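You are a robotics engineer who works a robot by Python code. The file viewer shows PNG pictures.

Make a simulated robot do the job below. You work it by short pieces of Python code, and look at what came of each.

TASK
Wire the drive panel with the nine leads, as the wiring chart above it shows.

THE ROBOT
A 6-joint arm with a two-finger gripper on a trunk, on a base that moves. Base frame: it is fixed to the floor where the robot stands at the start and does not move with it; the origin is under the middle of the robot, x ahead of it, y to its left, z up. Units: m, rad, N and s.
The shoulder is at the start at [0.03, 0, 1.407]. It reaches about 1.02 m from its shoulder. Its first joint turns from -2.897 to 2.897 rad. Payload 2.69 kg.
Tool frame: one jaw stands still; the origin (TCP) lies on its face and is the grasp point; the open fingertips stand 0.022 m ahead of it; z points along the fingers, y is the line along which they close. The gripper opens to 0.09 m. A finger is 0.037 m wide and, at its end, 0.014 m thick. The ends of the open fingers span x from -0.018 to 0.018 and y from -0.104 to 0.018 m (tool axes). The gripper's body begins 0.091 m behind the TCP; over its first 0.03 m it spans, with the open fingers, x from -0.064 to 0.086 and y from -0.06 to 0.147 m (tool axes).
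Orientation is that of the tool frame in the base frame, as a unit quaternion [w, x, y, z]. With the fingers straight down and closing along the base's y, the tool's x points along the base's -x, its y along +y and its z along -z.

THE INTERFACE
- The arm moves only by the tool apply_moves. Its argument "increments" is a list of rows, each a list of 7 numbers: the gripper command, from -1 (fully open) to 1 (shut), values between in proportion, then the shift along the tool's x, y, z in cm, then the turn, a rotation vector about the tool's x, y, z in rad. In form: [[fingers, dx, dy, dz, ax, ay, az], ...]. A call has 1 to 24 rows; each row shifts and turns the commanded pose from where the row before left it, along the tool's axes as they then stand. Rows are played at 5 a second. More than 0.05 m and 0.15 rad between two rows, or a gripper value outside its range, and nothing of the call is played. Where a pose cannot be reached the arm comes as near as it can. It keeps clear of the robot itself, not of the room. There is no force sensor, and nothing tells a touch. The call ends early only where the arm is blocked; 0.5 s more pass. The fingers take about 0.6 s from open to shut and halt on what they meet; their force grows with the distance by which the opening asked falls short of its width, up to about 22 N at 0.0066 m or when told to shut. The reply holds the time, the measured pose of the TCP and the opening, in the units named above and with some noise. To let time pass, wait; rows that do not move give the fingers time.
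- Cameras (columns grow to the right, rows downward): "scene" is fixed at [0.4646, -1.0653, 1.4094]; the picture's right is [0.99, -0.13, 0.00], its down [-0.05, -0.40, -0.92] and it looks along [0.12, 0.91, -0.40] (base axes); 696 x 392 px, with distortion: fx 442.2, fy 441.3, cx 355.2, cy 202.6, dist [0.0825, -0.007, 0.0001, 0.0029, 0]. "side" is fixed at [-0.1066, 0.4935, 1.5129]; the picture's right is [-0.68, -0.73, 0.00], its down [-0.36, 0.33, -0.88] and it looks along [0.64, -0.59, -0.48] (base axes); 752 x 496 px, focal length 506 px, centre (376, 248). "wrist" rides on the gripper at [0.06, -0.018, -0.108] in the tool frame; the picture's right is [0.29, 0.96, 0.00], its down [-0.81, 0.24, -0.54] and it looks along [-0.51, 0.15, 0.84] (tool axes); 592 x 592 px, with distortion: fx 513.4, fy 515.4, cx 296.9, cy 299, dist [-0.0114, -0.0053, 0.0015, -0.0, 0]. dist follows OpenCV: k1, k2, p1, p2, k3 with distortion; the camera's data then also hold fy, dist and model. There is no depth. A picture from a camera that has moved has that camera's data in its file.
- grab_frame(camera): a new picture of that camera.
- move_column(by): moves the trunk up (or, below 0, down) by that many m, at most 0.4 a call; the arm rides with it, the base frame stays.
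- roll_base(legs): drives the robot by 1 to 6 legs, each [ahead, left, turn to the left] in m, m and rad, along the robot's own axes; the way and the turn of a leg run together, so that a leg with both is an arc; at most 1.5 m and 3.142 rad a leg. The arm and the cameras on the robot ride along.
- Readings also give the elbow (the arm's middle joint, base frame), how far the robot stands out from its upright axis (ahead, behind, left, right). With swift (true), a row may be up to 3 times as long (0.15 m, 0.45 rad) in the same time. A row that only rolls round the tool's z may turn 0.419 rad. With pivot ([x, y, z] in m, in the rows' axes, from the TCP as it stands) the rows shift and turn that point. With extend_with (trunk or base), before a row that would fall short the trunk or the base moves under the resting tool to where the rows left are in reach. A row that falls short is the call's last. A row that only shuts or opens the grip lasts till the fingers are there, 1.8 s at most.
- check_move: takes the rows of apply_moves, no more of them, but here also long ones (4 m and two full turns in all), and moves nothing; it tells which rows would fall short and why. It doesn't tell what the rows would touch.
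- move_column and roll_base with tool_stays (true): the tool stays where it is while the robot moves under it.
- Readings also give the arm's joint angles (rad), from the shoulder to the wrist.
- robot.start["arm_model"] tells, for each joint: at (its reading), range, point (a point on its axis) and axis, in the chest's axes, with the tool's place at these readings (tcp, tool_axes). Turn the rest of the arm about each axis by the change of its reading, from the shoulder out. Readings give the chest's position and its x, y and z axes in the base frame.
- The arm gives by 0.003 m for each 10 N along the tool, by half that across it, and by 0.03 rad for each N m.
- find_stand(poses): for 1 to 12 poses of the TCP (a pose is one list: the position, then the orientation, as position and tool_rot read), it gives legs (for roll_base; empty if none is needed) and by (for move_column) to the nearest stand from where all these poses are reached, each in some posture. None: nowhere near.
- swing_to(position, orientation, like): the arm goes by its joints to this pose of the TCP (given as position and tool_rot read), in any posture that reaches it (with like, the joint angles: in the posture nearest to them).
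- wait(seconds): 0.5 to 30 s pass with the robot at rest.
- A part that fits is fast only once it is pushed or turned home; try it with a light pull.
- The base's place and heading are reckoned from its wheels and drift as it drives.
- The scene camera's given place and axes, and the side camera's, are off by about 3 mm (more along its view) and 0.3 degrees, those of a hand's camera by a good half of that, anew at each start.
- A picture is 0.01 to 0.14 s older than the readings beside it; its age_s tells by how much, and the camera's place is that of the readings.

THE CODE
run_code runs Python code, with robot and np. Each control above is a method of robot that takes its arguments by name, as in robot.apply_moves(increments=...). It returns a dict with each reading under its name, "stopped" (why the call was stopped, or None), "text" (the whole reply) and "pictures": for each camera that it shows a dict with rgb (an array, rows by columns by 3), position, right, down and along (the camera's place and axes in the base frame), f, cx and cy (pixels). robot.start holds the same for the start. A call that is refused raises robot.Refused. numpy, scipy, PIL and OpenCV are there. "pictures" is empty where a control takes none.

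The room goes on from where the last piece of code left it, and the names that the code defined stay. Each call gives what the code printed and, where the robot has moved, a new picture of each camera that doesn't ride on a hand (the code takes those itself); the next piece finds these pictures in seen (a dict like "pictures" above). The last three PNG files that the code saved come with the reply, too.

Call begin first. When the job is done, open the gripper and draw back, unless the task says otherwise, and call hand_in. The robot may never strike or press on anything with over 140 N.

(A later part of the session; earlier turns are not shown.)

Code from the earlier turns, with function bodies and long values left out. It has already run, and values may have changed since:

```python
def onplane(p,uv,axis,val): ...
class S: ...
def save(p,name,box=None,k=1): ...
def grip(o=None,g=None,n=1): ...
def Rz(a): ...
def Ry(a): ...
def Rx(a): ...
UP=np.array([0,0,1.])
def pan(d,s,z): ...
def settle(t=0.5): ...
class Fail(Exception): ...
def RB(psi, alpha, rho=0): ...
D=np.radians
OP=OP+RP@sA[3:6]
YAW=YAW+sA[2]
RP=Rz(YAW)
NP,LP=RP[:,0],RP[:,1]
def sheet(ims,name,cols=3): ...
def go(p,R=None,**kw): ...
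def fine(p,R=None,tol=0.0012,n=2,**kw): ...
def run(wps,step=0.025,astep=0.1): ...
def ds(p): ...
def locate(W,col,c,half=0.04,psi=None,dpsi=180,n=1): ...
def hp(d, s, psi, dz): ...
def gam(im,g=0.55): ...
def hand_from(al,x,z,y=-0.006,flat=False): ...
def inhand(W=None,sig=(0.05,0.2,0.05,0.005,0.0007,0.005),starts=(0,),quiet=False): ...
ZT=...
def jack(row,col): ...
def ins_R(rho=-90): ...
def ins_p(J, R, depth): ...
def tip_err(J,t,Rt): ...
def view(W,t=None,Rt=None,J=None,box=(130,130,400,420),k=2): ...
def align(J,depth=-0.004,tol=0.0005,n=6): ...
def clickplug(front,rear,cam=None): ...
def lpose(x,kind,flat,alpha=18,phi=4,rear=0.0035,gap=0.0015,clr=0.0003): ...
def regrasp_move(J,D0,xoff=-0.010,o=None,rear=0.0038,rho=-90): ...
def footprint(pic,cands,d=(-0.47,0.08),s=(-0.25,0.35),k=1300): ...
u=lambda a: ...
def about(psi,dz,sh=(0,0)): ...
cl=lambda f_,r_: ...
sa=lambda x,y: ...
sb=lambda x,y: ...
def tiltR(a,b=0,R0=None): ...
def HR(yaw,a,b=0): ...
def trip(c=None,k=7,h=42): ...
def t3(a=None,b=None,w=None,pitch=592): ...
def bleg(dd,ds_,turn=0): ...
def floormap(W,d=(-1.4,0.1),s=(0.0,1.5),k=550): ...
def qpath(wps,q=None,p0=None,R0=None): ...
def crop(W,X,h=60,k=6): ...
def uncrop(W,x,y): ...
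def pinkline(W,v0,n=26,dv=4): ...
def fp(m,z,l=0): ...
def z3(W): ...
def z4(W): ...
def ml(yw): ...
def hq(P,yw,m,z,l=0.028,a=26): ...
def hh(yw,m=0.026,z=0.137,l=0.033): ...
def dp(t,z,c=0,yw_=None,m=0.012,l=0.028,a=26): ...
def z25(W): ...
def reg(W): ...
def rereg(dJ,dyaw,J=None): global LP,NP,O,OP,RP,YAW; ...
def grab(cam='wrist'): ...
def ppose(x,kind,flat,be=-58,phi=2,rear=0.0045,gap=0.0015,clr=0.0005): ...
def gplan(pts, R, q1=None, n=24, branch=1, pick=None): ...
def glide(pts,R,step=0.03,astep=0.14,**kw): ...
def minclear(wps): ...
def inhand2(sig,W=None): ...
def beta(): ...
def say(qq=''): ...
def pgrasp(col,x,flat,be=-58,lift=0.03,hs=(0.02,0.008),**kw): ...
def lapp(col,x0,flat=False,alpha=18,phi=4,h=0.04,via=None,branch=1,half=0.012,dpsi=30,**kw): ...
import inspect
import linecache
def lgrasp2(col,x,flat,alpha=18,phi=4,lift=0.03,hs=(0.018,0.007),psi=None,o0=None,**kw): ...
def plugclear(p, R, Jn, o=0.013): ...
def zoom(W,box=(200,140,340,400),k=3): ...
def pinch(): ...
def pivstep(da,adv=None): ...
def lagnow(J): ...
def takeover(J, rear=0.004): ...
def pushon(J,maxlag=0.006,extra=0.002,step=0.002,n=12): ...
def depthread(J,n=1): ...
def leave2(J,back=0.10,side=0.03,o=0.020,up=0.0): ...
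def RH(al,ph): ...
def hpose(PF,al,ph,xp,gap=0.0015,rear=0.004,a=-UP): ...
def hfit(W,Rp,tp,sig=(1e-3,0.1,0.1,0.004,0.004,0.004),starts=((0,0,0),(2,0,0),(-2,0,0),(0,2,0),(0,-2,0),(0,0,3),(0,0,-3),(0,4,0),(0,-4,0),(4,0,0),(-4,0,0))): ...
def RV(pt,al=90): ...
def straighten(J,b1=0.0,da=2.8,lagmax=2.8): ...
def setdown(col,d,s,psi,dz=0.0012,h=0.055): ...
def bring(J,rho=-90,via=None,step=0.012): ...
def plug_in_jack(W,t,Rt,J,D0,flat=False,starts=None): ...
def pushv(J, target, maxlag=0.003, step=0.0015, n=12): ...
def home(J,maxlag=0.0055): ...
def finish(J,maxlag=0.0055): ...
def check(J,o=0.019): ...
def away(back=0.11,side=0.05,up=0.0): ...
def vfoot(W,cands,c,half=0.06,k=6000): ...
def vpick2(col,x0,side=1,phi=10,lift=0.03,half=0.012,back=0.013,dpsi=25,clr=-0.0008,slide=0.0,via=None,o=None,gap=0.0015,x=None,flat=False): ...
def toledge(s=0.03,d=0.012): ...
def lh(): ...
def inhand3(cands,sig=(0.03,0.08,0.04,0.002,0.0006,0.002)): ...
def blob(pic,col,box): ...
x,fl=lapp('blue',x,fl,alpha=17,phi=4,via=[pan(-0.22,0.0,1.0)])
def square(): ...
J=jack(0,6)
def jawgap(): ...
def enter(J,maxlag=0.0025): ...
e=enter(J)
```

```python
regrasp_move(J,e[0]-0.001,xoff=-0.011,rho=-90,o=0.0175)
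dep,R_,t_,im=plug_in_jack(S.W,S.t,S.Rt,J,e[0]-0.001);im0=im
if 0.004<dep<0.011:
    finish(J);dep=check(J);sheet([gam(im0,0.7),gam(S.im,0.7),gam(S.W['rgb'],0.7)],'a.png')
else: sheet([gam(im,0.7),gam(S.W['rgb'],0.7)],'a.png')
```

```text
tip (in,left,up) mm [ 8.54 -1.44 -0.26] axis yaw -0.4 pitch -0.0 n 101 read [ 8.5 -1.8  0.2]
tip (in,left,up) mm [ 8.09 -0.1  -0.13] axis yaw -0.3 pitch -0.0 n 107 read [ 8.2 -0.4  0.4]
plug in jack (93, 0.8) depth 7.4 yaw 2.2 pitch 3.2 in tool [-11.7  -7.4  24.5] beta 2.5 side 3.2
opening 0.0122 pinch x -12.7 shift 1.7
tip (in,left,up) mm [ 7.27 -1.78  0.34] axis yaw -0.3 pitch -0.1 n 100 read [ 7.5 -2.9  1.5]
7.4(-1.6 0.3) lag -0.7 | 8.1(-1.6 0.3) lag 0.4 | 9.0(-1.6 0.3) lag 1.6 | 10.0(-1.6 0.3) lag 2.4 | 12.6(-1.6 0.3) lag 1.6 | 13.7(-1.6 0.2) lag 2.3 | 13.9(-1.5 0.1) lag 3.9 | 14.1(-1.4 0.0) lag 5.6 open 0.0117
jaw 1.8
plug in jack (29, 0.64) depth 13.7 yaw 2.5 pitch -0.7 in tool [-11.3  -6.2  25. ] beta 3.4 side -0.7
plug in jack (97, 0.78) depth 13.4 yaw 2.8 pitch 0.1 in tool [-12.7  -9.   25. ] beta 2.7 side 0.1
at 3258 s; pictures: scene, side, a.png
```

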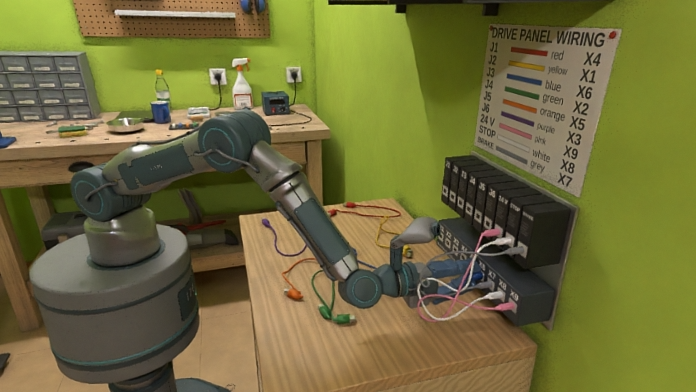

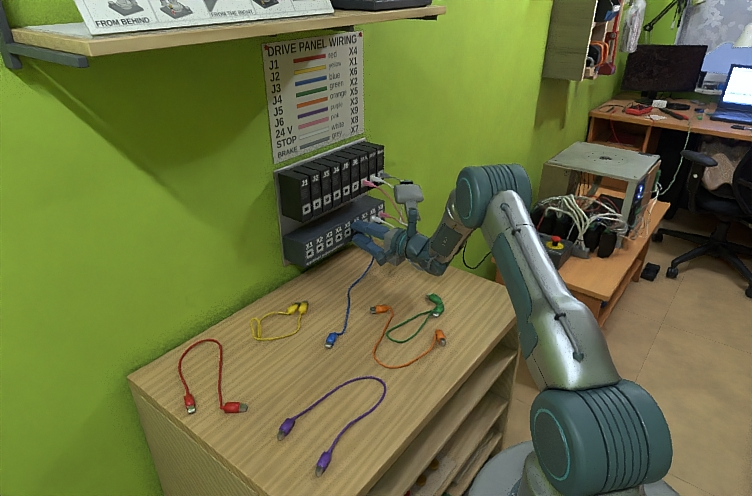

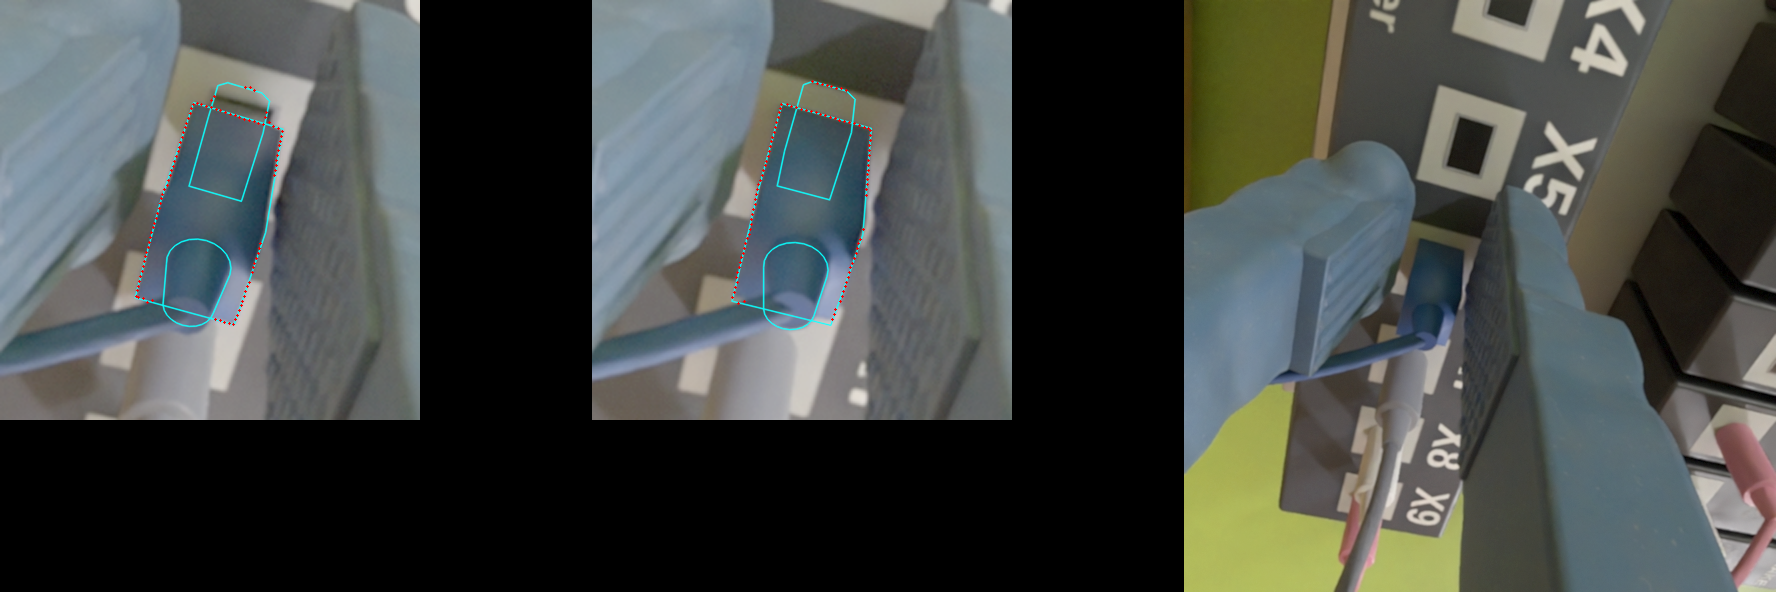

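```python
away(0.08,0.06,0.04)
sd=grab('side');xb=clickplug((328,346),(334,336),sd)
grip(0.06);glide([pan(-0.17,-0.05,1.02),np.r_[xb[:2],0.92]-0.015*NP],RB(xb[2],D(88),0));settle();W=grab();xb,fl,im=locate(W,'blue',xb[:2]-0.013*u(xb[2]),0.02,xb[2],50)[0];sheet([im,W['rgb']],'a.png')
```

```text
[-0.201 -0.158] 121.0
blue score 0.45 ds [-0.1958 -0.1468] psi 122.2 up [(40, 0.62), (36, 0.41)]
at 3271 s; pictures: scene, side, a.png
```

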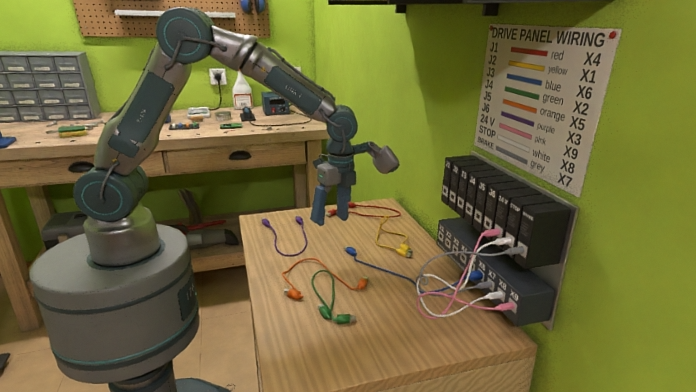

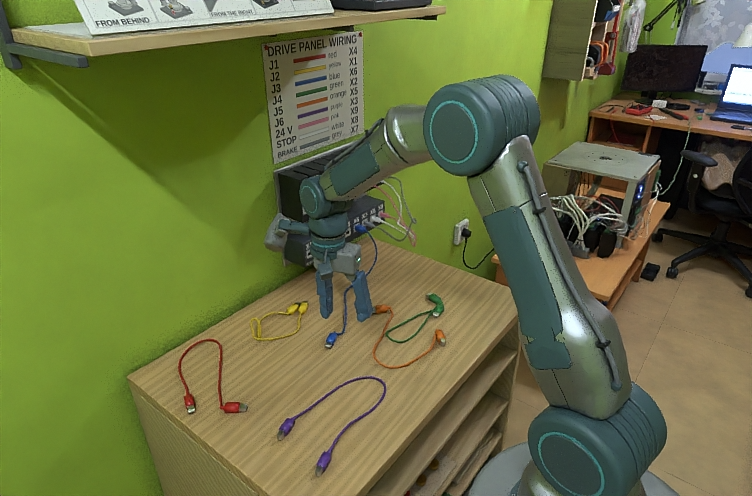

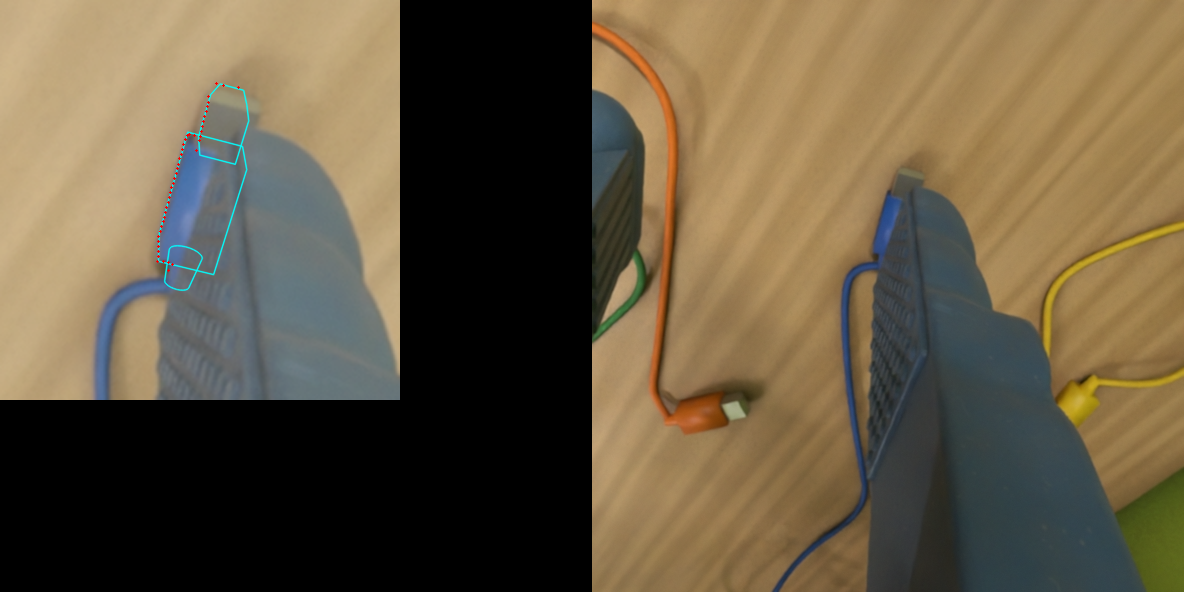

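```python
vpick2('blue',xb,side=1,phi=9,back=0.007,clr=0.0003,half=0.008,dpsi=15)
wps=[hp(-0.17,-0.12,95,0.06),hp(-0.14,-0.04,55,0.06),hp(-0.11,0.03,22,0.04)];qpath(wps);print(minclear(wps),minclear(wps+[hp(-0.10,0.055,18,0.002),hp(-0.1,0.055,18,0.06)]))
```

```text
blue score 1.00 ds [-0.1958 -0.1476] psi 122.6 flat [(48, 0.32), (116, 0.72)]
descend [-0.1  0.2  0.5]
opening 0.014 0.014 q [0.05 0.56 0.   1.81 0.14 0.64 0.85]
True [-0.164 -0.113  0.884] [0.07 0.56 0.   1.7  0.04 0.72 1.38] elbow [-0.51 -0.19  1.33] wrist [-0.2  -0.12  1.12]
True [-0.14  -0.031  0.884] [ 0.15  0.67  0.    1.5  -0.09  0.83  2.09] elbow [-0.48 -0.16  1.3 ] wrist [-0.17 -0.06  1.12]
True [-0.115  0.037  0.864] [ 0.21  0.84  0.    1.23 -0.15  0.98  2.63] elbow [-0.44 -0.13  1.25] wrist [-0.12  0.    1.1 ]
(np.float64(0.027), 'upper') (np.float64(0.005), 'table')
at 3287 s; pictures: scene, side, a.png
```

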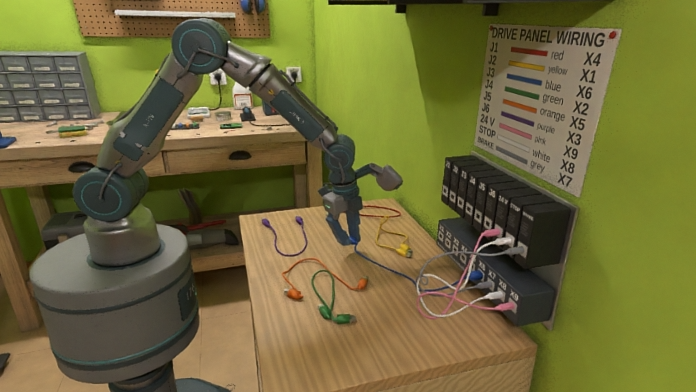

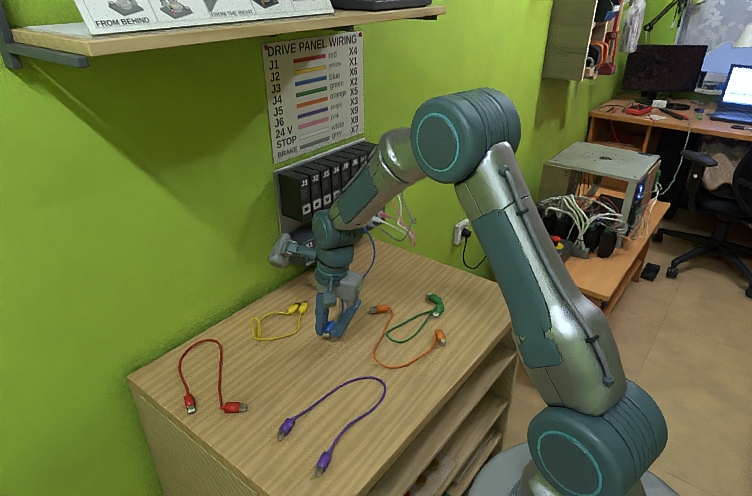

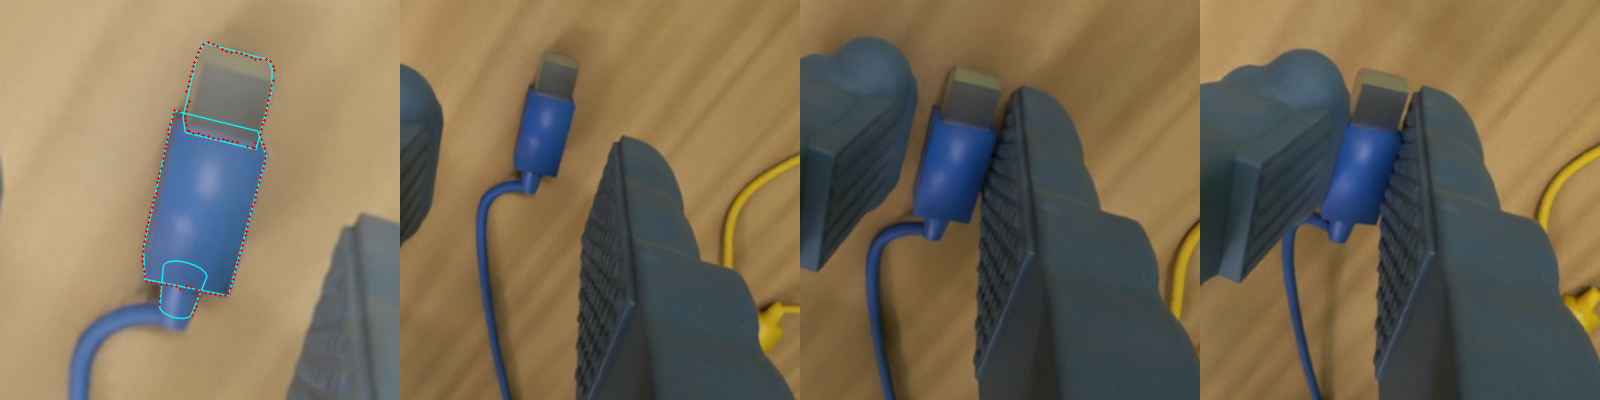

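```python
run(wps,step=0.012,astep=0.08);x,fl=setdown('blue',-0.10,0.05,18)
fpim=footprint(grab('scene'),[lpose(x,'rect',fl,17,4)],d=(-0.42,0.02),s=(-0.2,0.32))
sheet([fpim,S.W['rgb']],'a.png',cols=2)
```

```text
blue score 0.71 ds [-0.0988  0.0459] psi 16.7 flat [(54, 0.36), (64, 0.41)]
at 3300 s; pictures: scene, side, a.png
```

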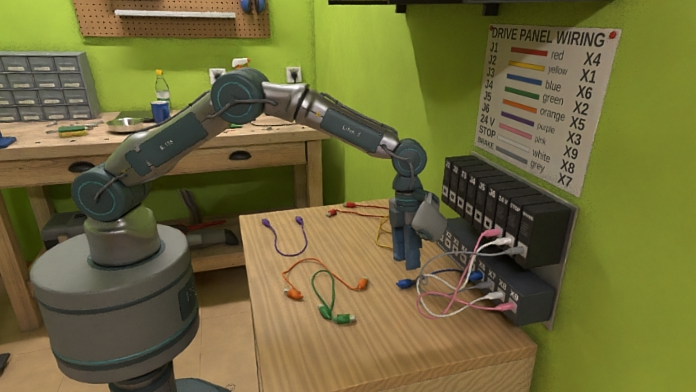

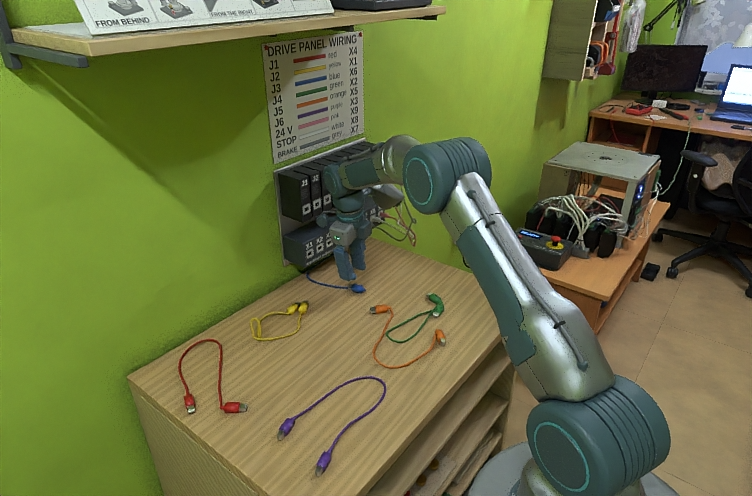

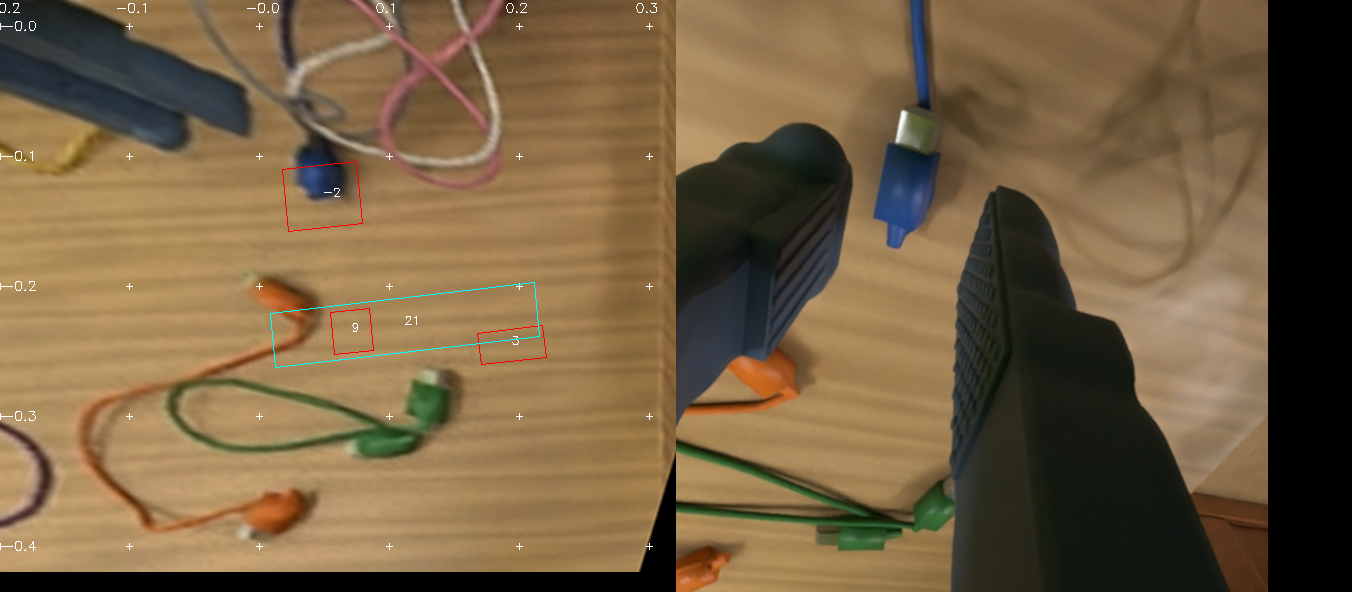

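```python
x,fl=lapp('blue',x,True,alpha=17,phi=4,via=[pan(-0.22,0.0,1.0)]);W=S.W;S.kind='rect'
Rp,tp,im=hfit(W,Rz(x[2])@Rx(np.pi/2),np.r_[x[:2],ZT+0.0075],sig=(0.3,0.15,0.1,0.003,0.003,0.002));print((RP.T@Rp).round(3))
sheet([S.im,im,W['rgb']],'a.png')
```

```text
blue score 0.80 ds [-0.0922  0.0514] psi 14.4 flat [(23, 0.19), (29, 0.23)]
free (52, 0.41) [-0.094   0.046   0.8078] axis [ 0.988  0.153 -0.01 ]
[[ 0.988  0.029  0.15 ]
 [ 0.153 -0.121 -0.981]
 [-0.01   0.992 -0.124]]
at 3311 s; pictures: scene, side, a.png
```

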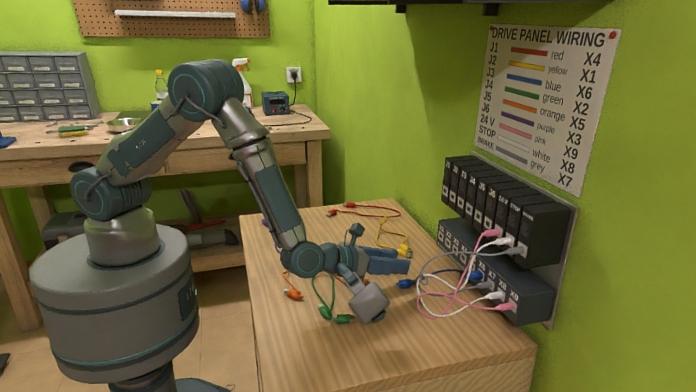

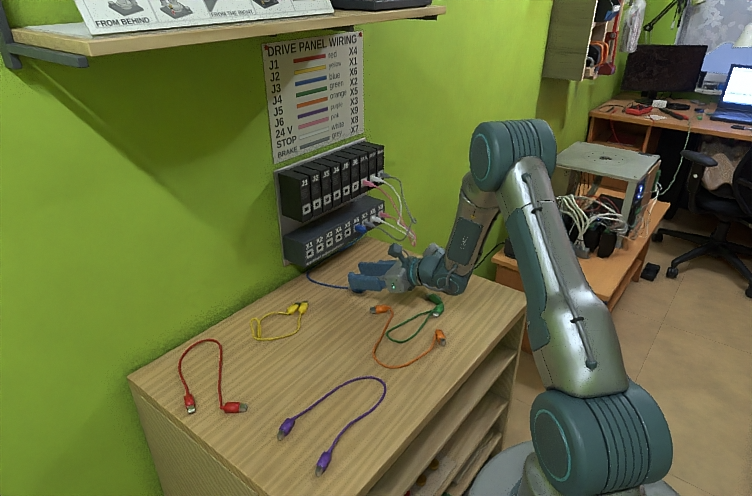

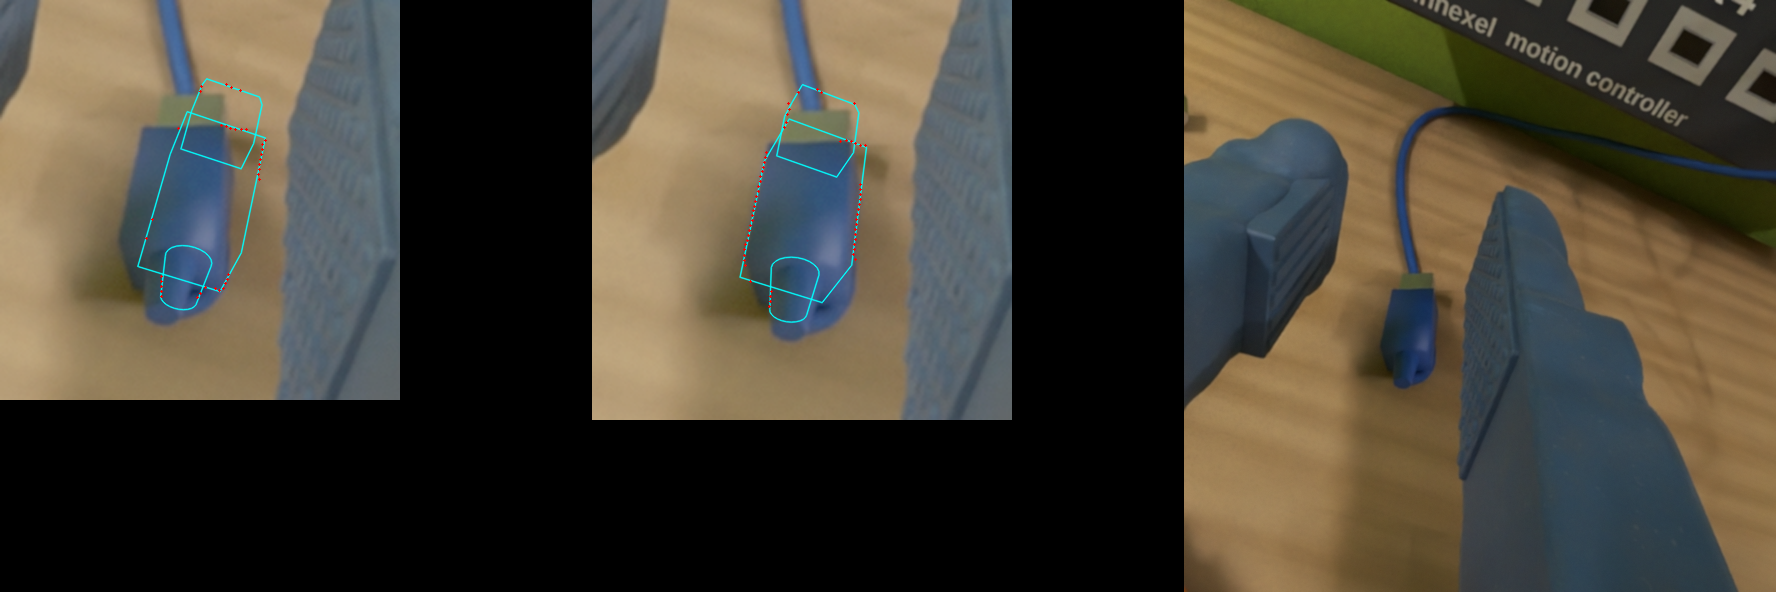

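```python
print([ds(onplane(W,uv,2,0.803)).round(3) for uv in[(228,265),(220,200),(225,135),(260,110)]])
grip(0.002);R=RB(YAW+D(15),D(55),0);tipv=R@[-0.0185,0.005,0.022]
def tipat(d,s,h): return pan(d,s,ZT+h)-tipv
ok,wps,q=gplan([tipat(-0.09,0.02,0.06),tipat(-0.055,0.012,0.02)],R);print(ok,q.round(2),minclear(wps));run(wps,step=0.015)
print(fine(tipat(-0.055,0.012,0.006),R,n=1),fine(tipat(-0.055,0.012,0.0008),R,n=1,step=0.004));z=S.cp[2]-tipat(0,0,0)[2]
run([(tipat(-0.057,0.05,z),R),(tipat(-0.075,0.085,z),R),(tipat(-0.11,0.11,z),R)],step=0.007);settle();go(S.cp+LP*0.004+UP*0.045,step=0.012)
grip(0.05);go(pan(-0.135,0.07,0.89),RB(YAW+D(15),D(50),0),step=0.02);settle();W=grab();save(W,'a.png',k=1.3)
```

```text
[array([-0.076,  0.041]), array([-0.042,  0.027]), array([0.006, 0.015]), array([0.041, 0.024])]
True [0.31 0.82 0.   1.45 0.83 0.55 1.74] (np.float64(0.02), 'table')
[-1.0738 -1.9742  0.0675] [-1.7738  0.0258 -1.3325]
at 3332 s; pictures: scene, side, a.png
```

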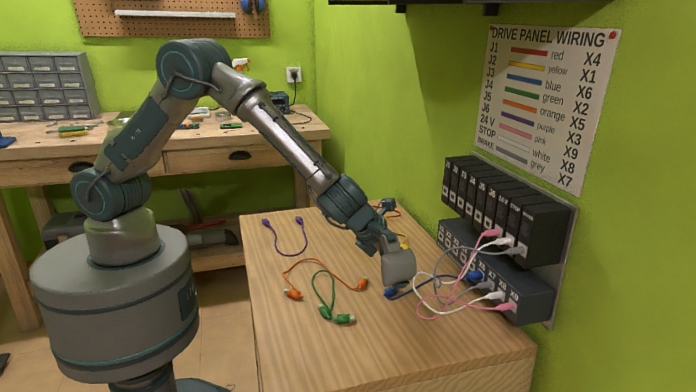

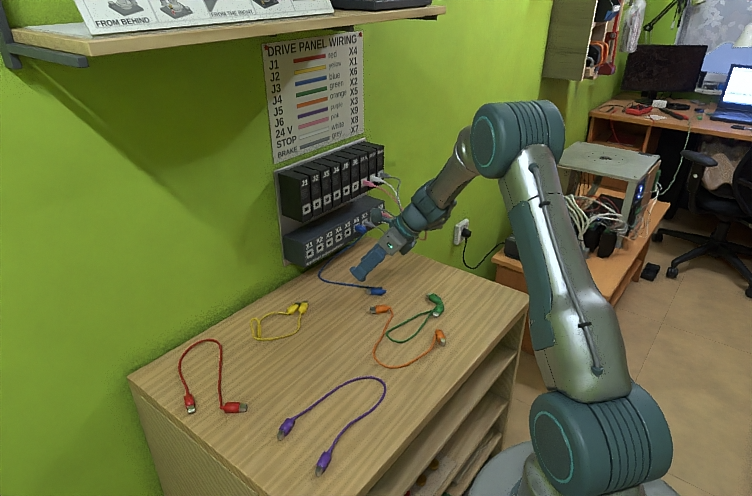

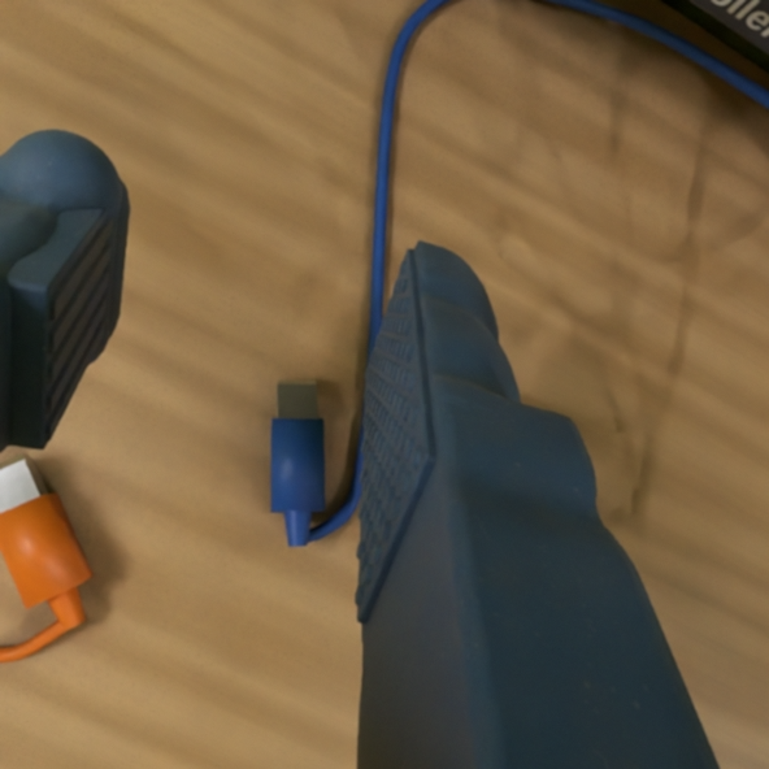

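```python
xb=clickplug((298/1.3,422/1.3),(298/1.3,505/1.3),W);x,fl,im=locate(W,'blue',xb[:2]-0.013*u(xb[2]),0.008,xb[2],20)[0]
fpim=footprint(grab('scene'),[lpose(np.r_[x[:2],x[2]+D(5)],'rect',fl,19,4)],d=(-0.42,0.02),s=(-0.2,0.32));sheet([fpim,im],'a.png')
```

```text
[-0.145  0.065] 39.0
blue score 0.74 ds [-0.1445  0.0643] psi 38.9 flat [(53, 0.4), (93, 0.65)]
at 3332 s; pictures: a.png
```

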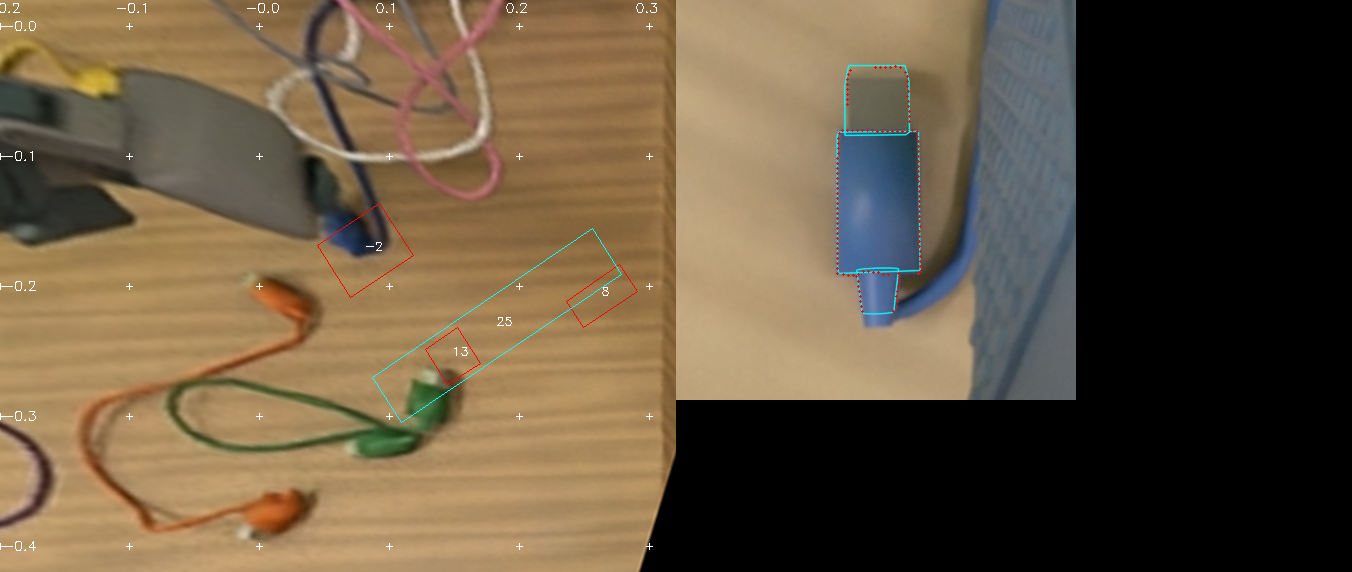

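```python
x,fl=lapp('blue',np.r_[x[:2],D(45)],True,alpha=18,phi=4,via=[pan(-0.2,0.05,0.97)])
lgrasp2('blue',x,True,18,4,lift=0.03,hs=(0.018,0.007),psi=D(46),rear=0.004,gap=0.0008);square()
```

```text
blue score 1.12 ds [-0.1447  0.0644] psi 38.6 flat [(34, 0.29), (94, 0.73)]
clearances [11. 23.  6.  7.]
 h 0.018 (97, 0.64) moved 1.2 psi 38.5
 h 0.007 (100, 0.65) moved 0.5 psi 38.4
 refit (100, 0.65) need [-1.   0.7 -5.6] psi 38.4
 refit (95, 0.62) need [ 0.6  1.4 -0.4] psi 38.7
 refit (89, 0.6) need [-0.1 -1.2  0.6] psi 38.5
expected [-9.7 -7.  24.8] alpha 18.2
opening 0.014 0.014 q [0.68 0.96 0.   1.53 1.46 1.25 0.61]
in hand (63, 0.93) [-11.4  -7.7  24.3] alpha 10.3 side -1.3 roll 3.0 open 0.014
maxdepth 10.1
in hand (60, 0.87) [-11.3  -7.6  23.9] alpha 9.9 side -1.1 roll 1.7 open 0.014
at 3351 s; pictures: scene, side, a.png
```

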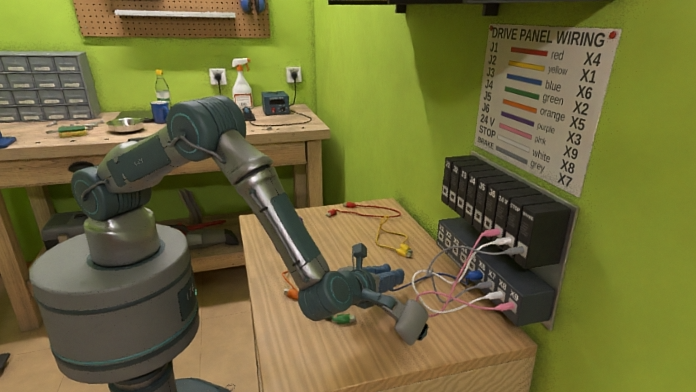

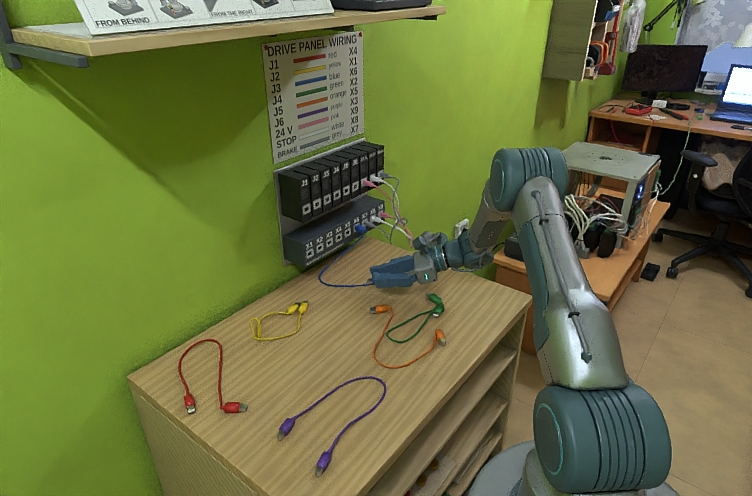

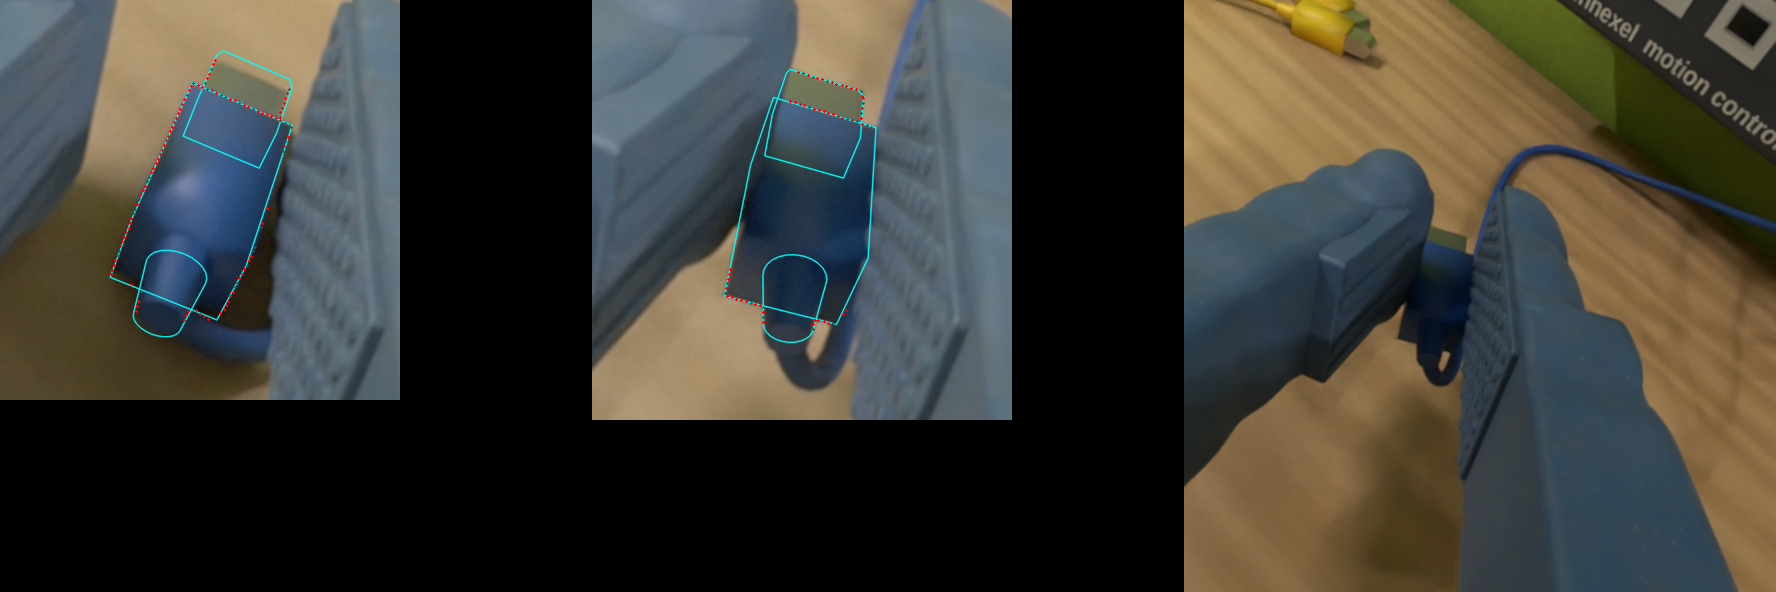

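```python
J=jack(1,3);R=ins_R(0);print((RP.T@R).round(2))
bring(J,0,via=lambda R:[(pan(-0.18,0.03,0.88),RB(D(28),D(16),D(-3))),(pan(-0.15,0.0,0.95),R),(pan(-0.12,0.02,1.04),R),(ins_p(J,R,-0.05)+UP*0.005,R)])
```

```text
[[ 0.17 -0.02  0.98]
 [ 0.03 -1.   -0.02]
 [ 0.98  0.03 -0.17]]
in hand (63, 0.94) [-11.3  -7.5  24.3] alpha 10.9 side -1.3 roll 2.5 open 0.014
maxdepth 9.8 q [0.44 0.62 0.   1.74 2.28 0.8  0.53]
tip (in,left,up) mm [-18.76   1.96  -1.04] axis yaw 0.1 pitch 1.0 n 171 read [-17.9   2.5  -0.8]
at 3360 s; pictures: scene, side, a.png
```

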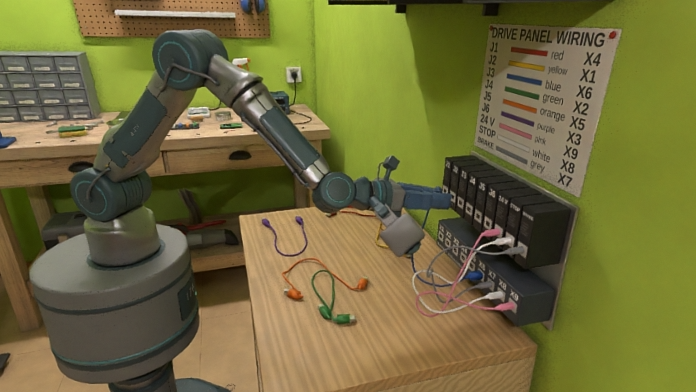

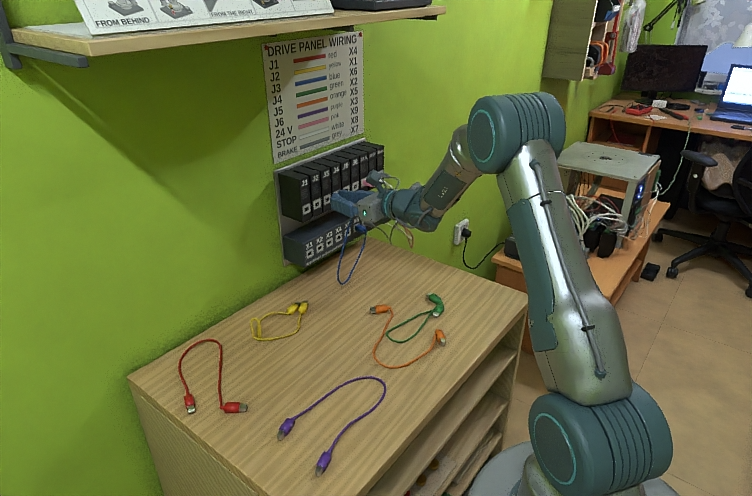

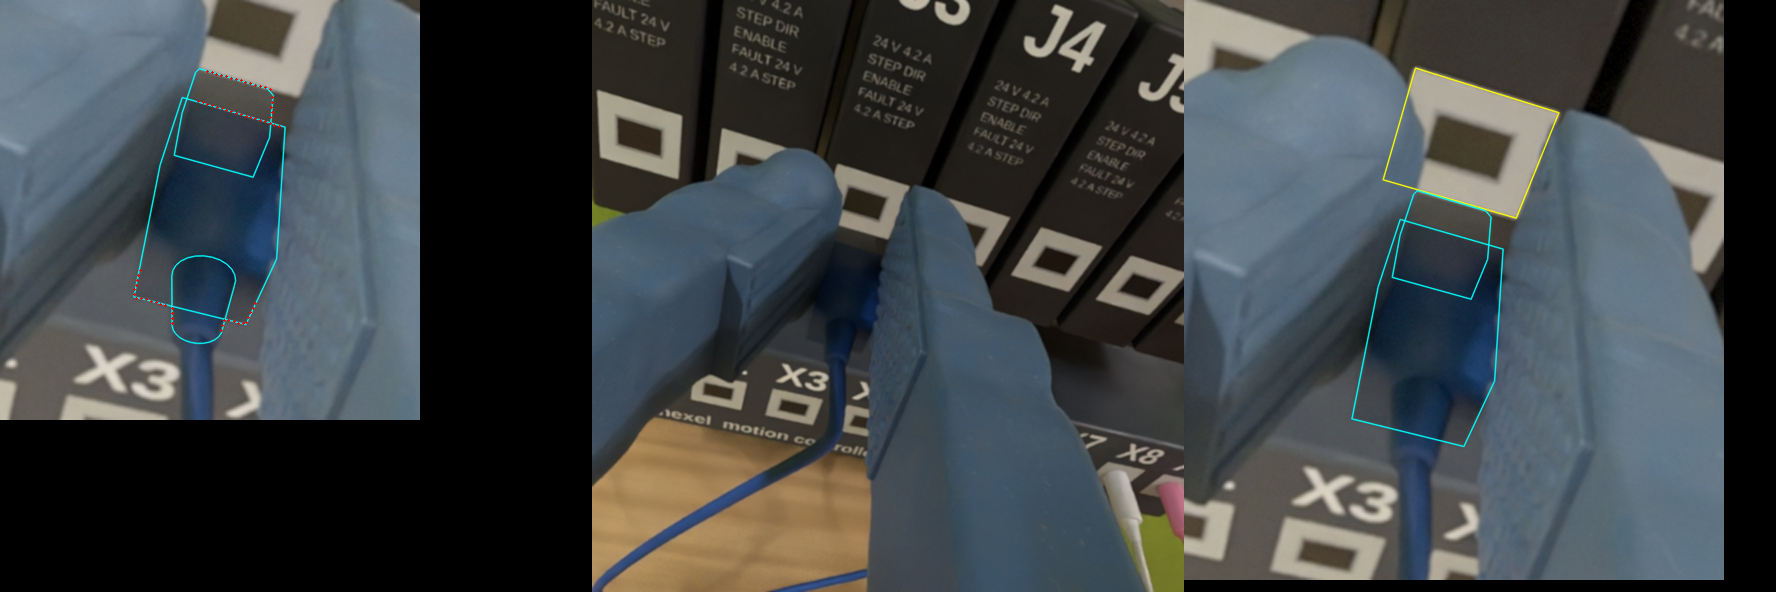

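```python
def seat(J,rho,xoff=-0.011):
    e=enter(J)
    if e[0]<0.005: raise Fail('not entered')
    T=0.015 if rho==0 else 0.013
    regrasp_move(J,e[0]-0.001,xoff=xoff,rho=rho,o=T+0.0045);dep,R_,t_,im0=plug_in_jack(S.W,S.t,S.Rt,J,e[0]-0.001)
    if not 0.004<dep<0.012: sheet([gam(im0,0.7),gam(S.W['rgb'],0.7)],'a.png');raise Fail('odd depth')
    finish(J);dep=check(J,T+0.006);sheet([gam(im0,0.7),gam(S.im,0.7),gam(S.W['rgb'],0.7)],'a.png');return dep
seat(J,0,xoff=-0.010)
```

```text
tip (in,left,up) mm [-6.89  0.1  -0.26] axis yaw 0.1 pitch 1.0 n 154 read [-6.8 -1.2  1. ]
tip (in,left,up) mm [-2.96  0.22 -0.15] axis yaw 0.1 pitch 1.0 n 150 read [-2.8 -2.4  0.2]
tip (in,left,up) mm [-2.96  0.21 -0.15] axis yaw 0.1 pitch 1.0 n 151 read [-2.8 -2.4  0.3]
-1.4(-0.3 0.3) lag 0.2 | 0.3(-0.6 -0.1) lag -0.1 | 1.4(-0.9 0.2) lag 0.2 | 2.4(-0.6 0.5) lag 0.7 | 3.2(-0.5 0.1) lag 1.4 | 4.8(-0.2 0.1) lag 1.2 | 6.4(-0.2 0.2) lag 1.2 | 7.8(-0.2 0.1) lag 1.3 open 0.014
target 7.5 jaw gap 2.3
tip (in,left,up) mm [ 8.35 -2.13  1.16] axis yaw -0.4 pitch 0.1 n 128 read [ 7.5 -3.5  2.6]
tip (in,left,up) mm [ 6.92 -0.17  0.37] axis yaw -0.4 pitch 0.1 n 132 read [ 6.1 -1.3  1.3]
plug in jack (71, 0.76) depth 4.1 yaw -1.2 pitch -4.6 in tool [-9.6 -7.8 22.4] beta -4.7 side 0.8
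opening 0.0138 pinch x -7.7 shift -2.7
tip (in,left,up) mm [ 3.47 -0.58  1.99] axis yaw 0.3 pitch 0.5 n 136 read [ 2.3 -0.4  2.7]
4.2(-0.7 1.8) lag 1.5 | 5.1(-0.7 1.6) lag 2.6 | 5.9(-0.7 1.6) lag 3.5 | 8.3(-0.7 1.3) lag 2.8 | 9.6(-0.6 1.3) lag 3.2 | 9.8(-0.6 1.3) lag 4.8 | 9.8(-0.6 1.3) lag 6.4 open 0.0138
jaw 6.5
plug in jack (35, 0.73) depth 10.0 yaw -1.0 pitch -10.1 in tool [-8.4 -7.9 25.5] beta -10.2 side 1.1
plug in jack (81, 0.81) depth 12.9 yaw -0.7 pitch 0.1 in tool [-7.6 -8.  28.4] beta 0.0 side 0.7
at 3390 s; pictures: scene, side, a.png
```

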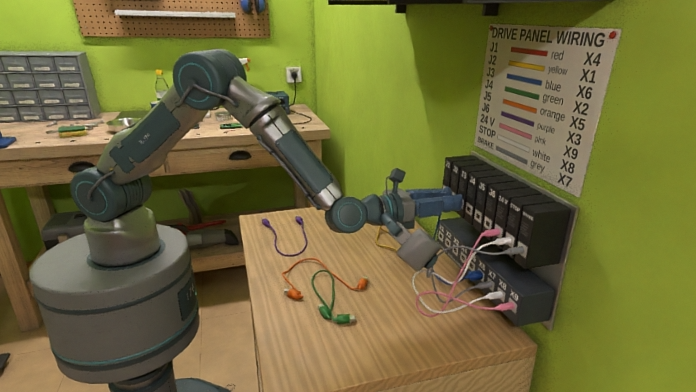

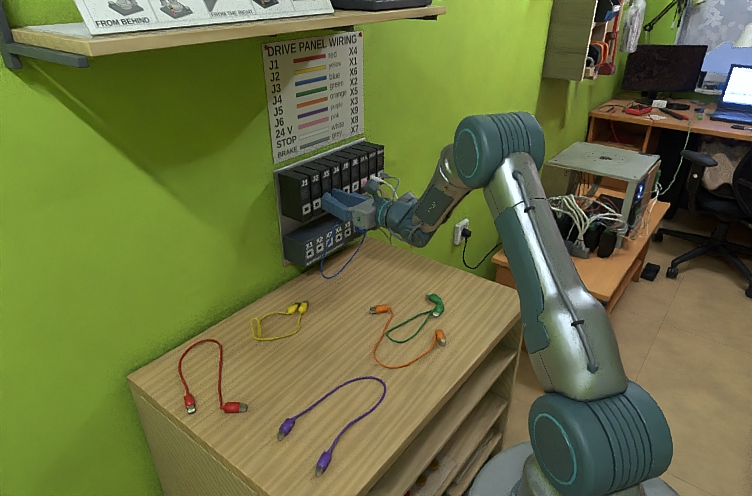

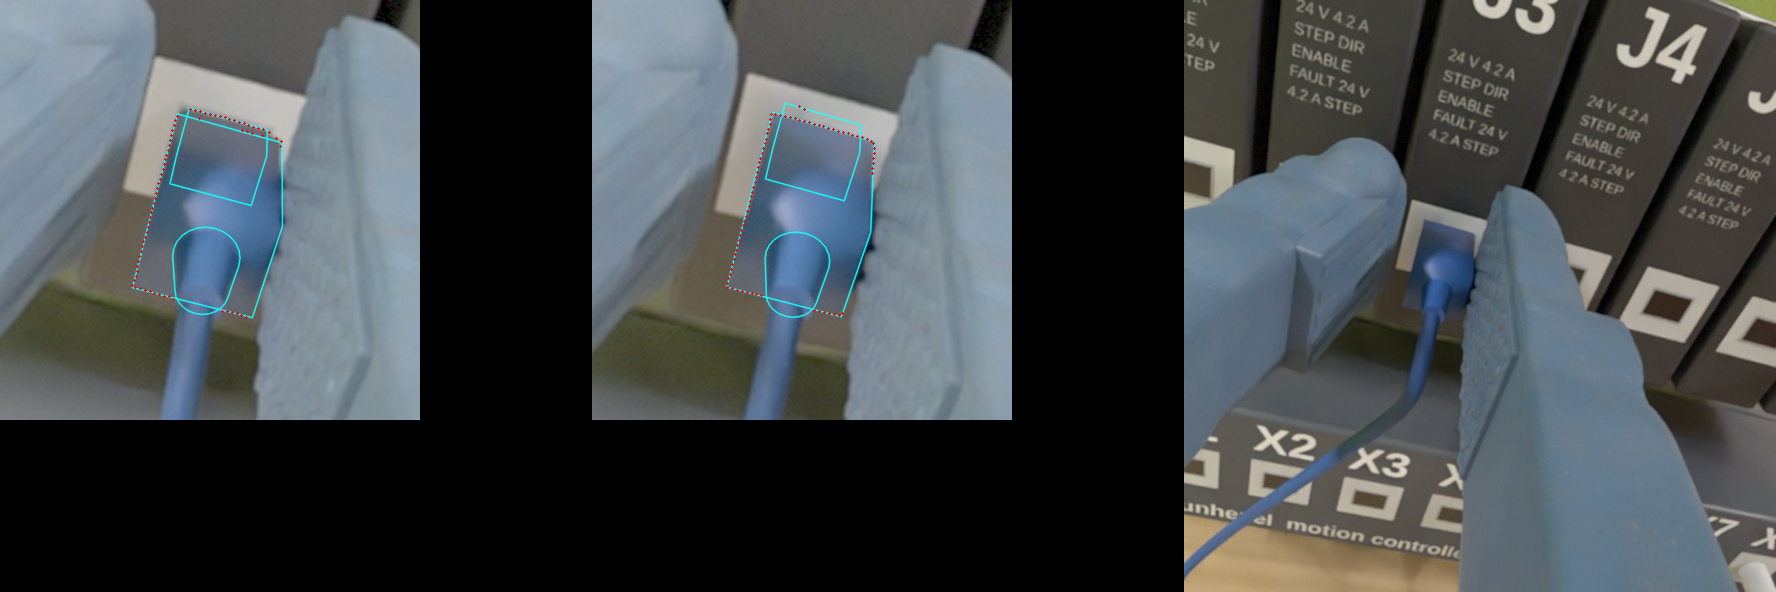

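```python
src=inspect.getsource(plug_in_jack).replace("sig=(0.02 if S.kind=='rect' else 1e-3,0.06,0.06,0.003,0.003,0.003)","sig=(0.015,0.02,0.02,0.002,0.002,0.002) if S.kind=='rect' else (1e-3,0.06,0.06,0.003,0.003,0.003)").replace("    if starts is None: starts=[","    if starts is None and S.kind=='rect': starts=[(0,0,0),(0,2.5,0),(0,0,1.5),(0,0,-1.5),(2,2,0),(-2,2,0),(0,2.5,-1.5),(0,2.5,1.5)]\n    if starts is None: starts=[")
exec(src);linecache.cache['src_pij']=(len(src),None,src.splitlines(True),'src_pij')
src=inspect.getsource(takeover).replace("    print('opening'","    if S.kind=='rect': lat=float(np.clip(lat,-0.001,0.001))\n    print('opening'");exec(src)
away(0.14,0.03,0.0);grip(0.07)
glide([pan(-0.25,0.02,1.05),pan(-0.30,0.0,0.97)],RB(D(110),D(88),0)); settle(); W=grab(); save(W,'a.png',k=1.5)
```

```text
at 3402 s; pictures: scene, side, a.png
```

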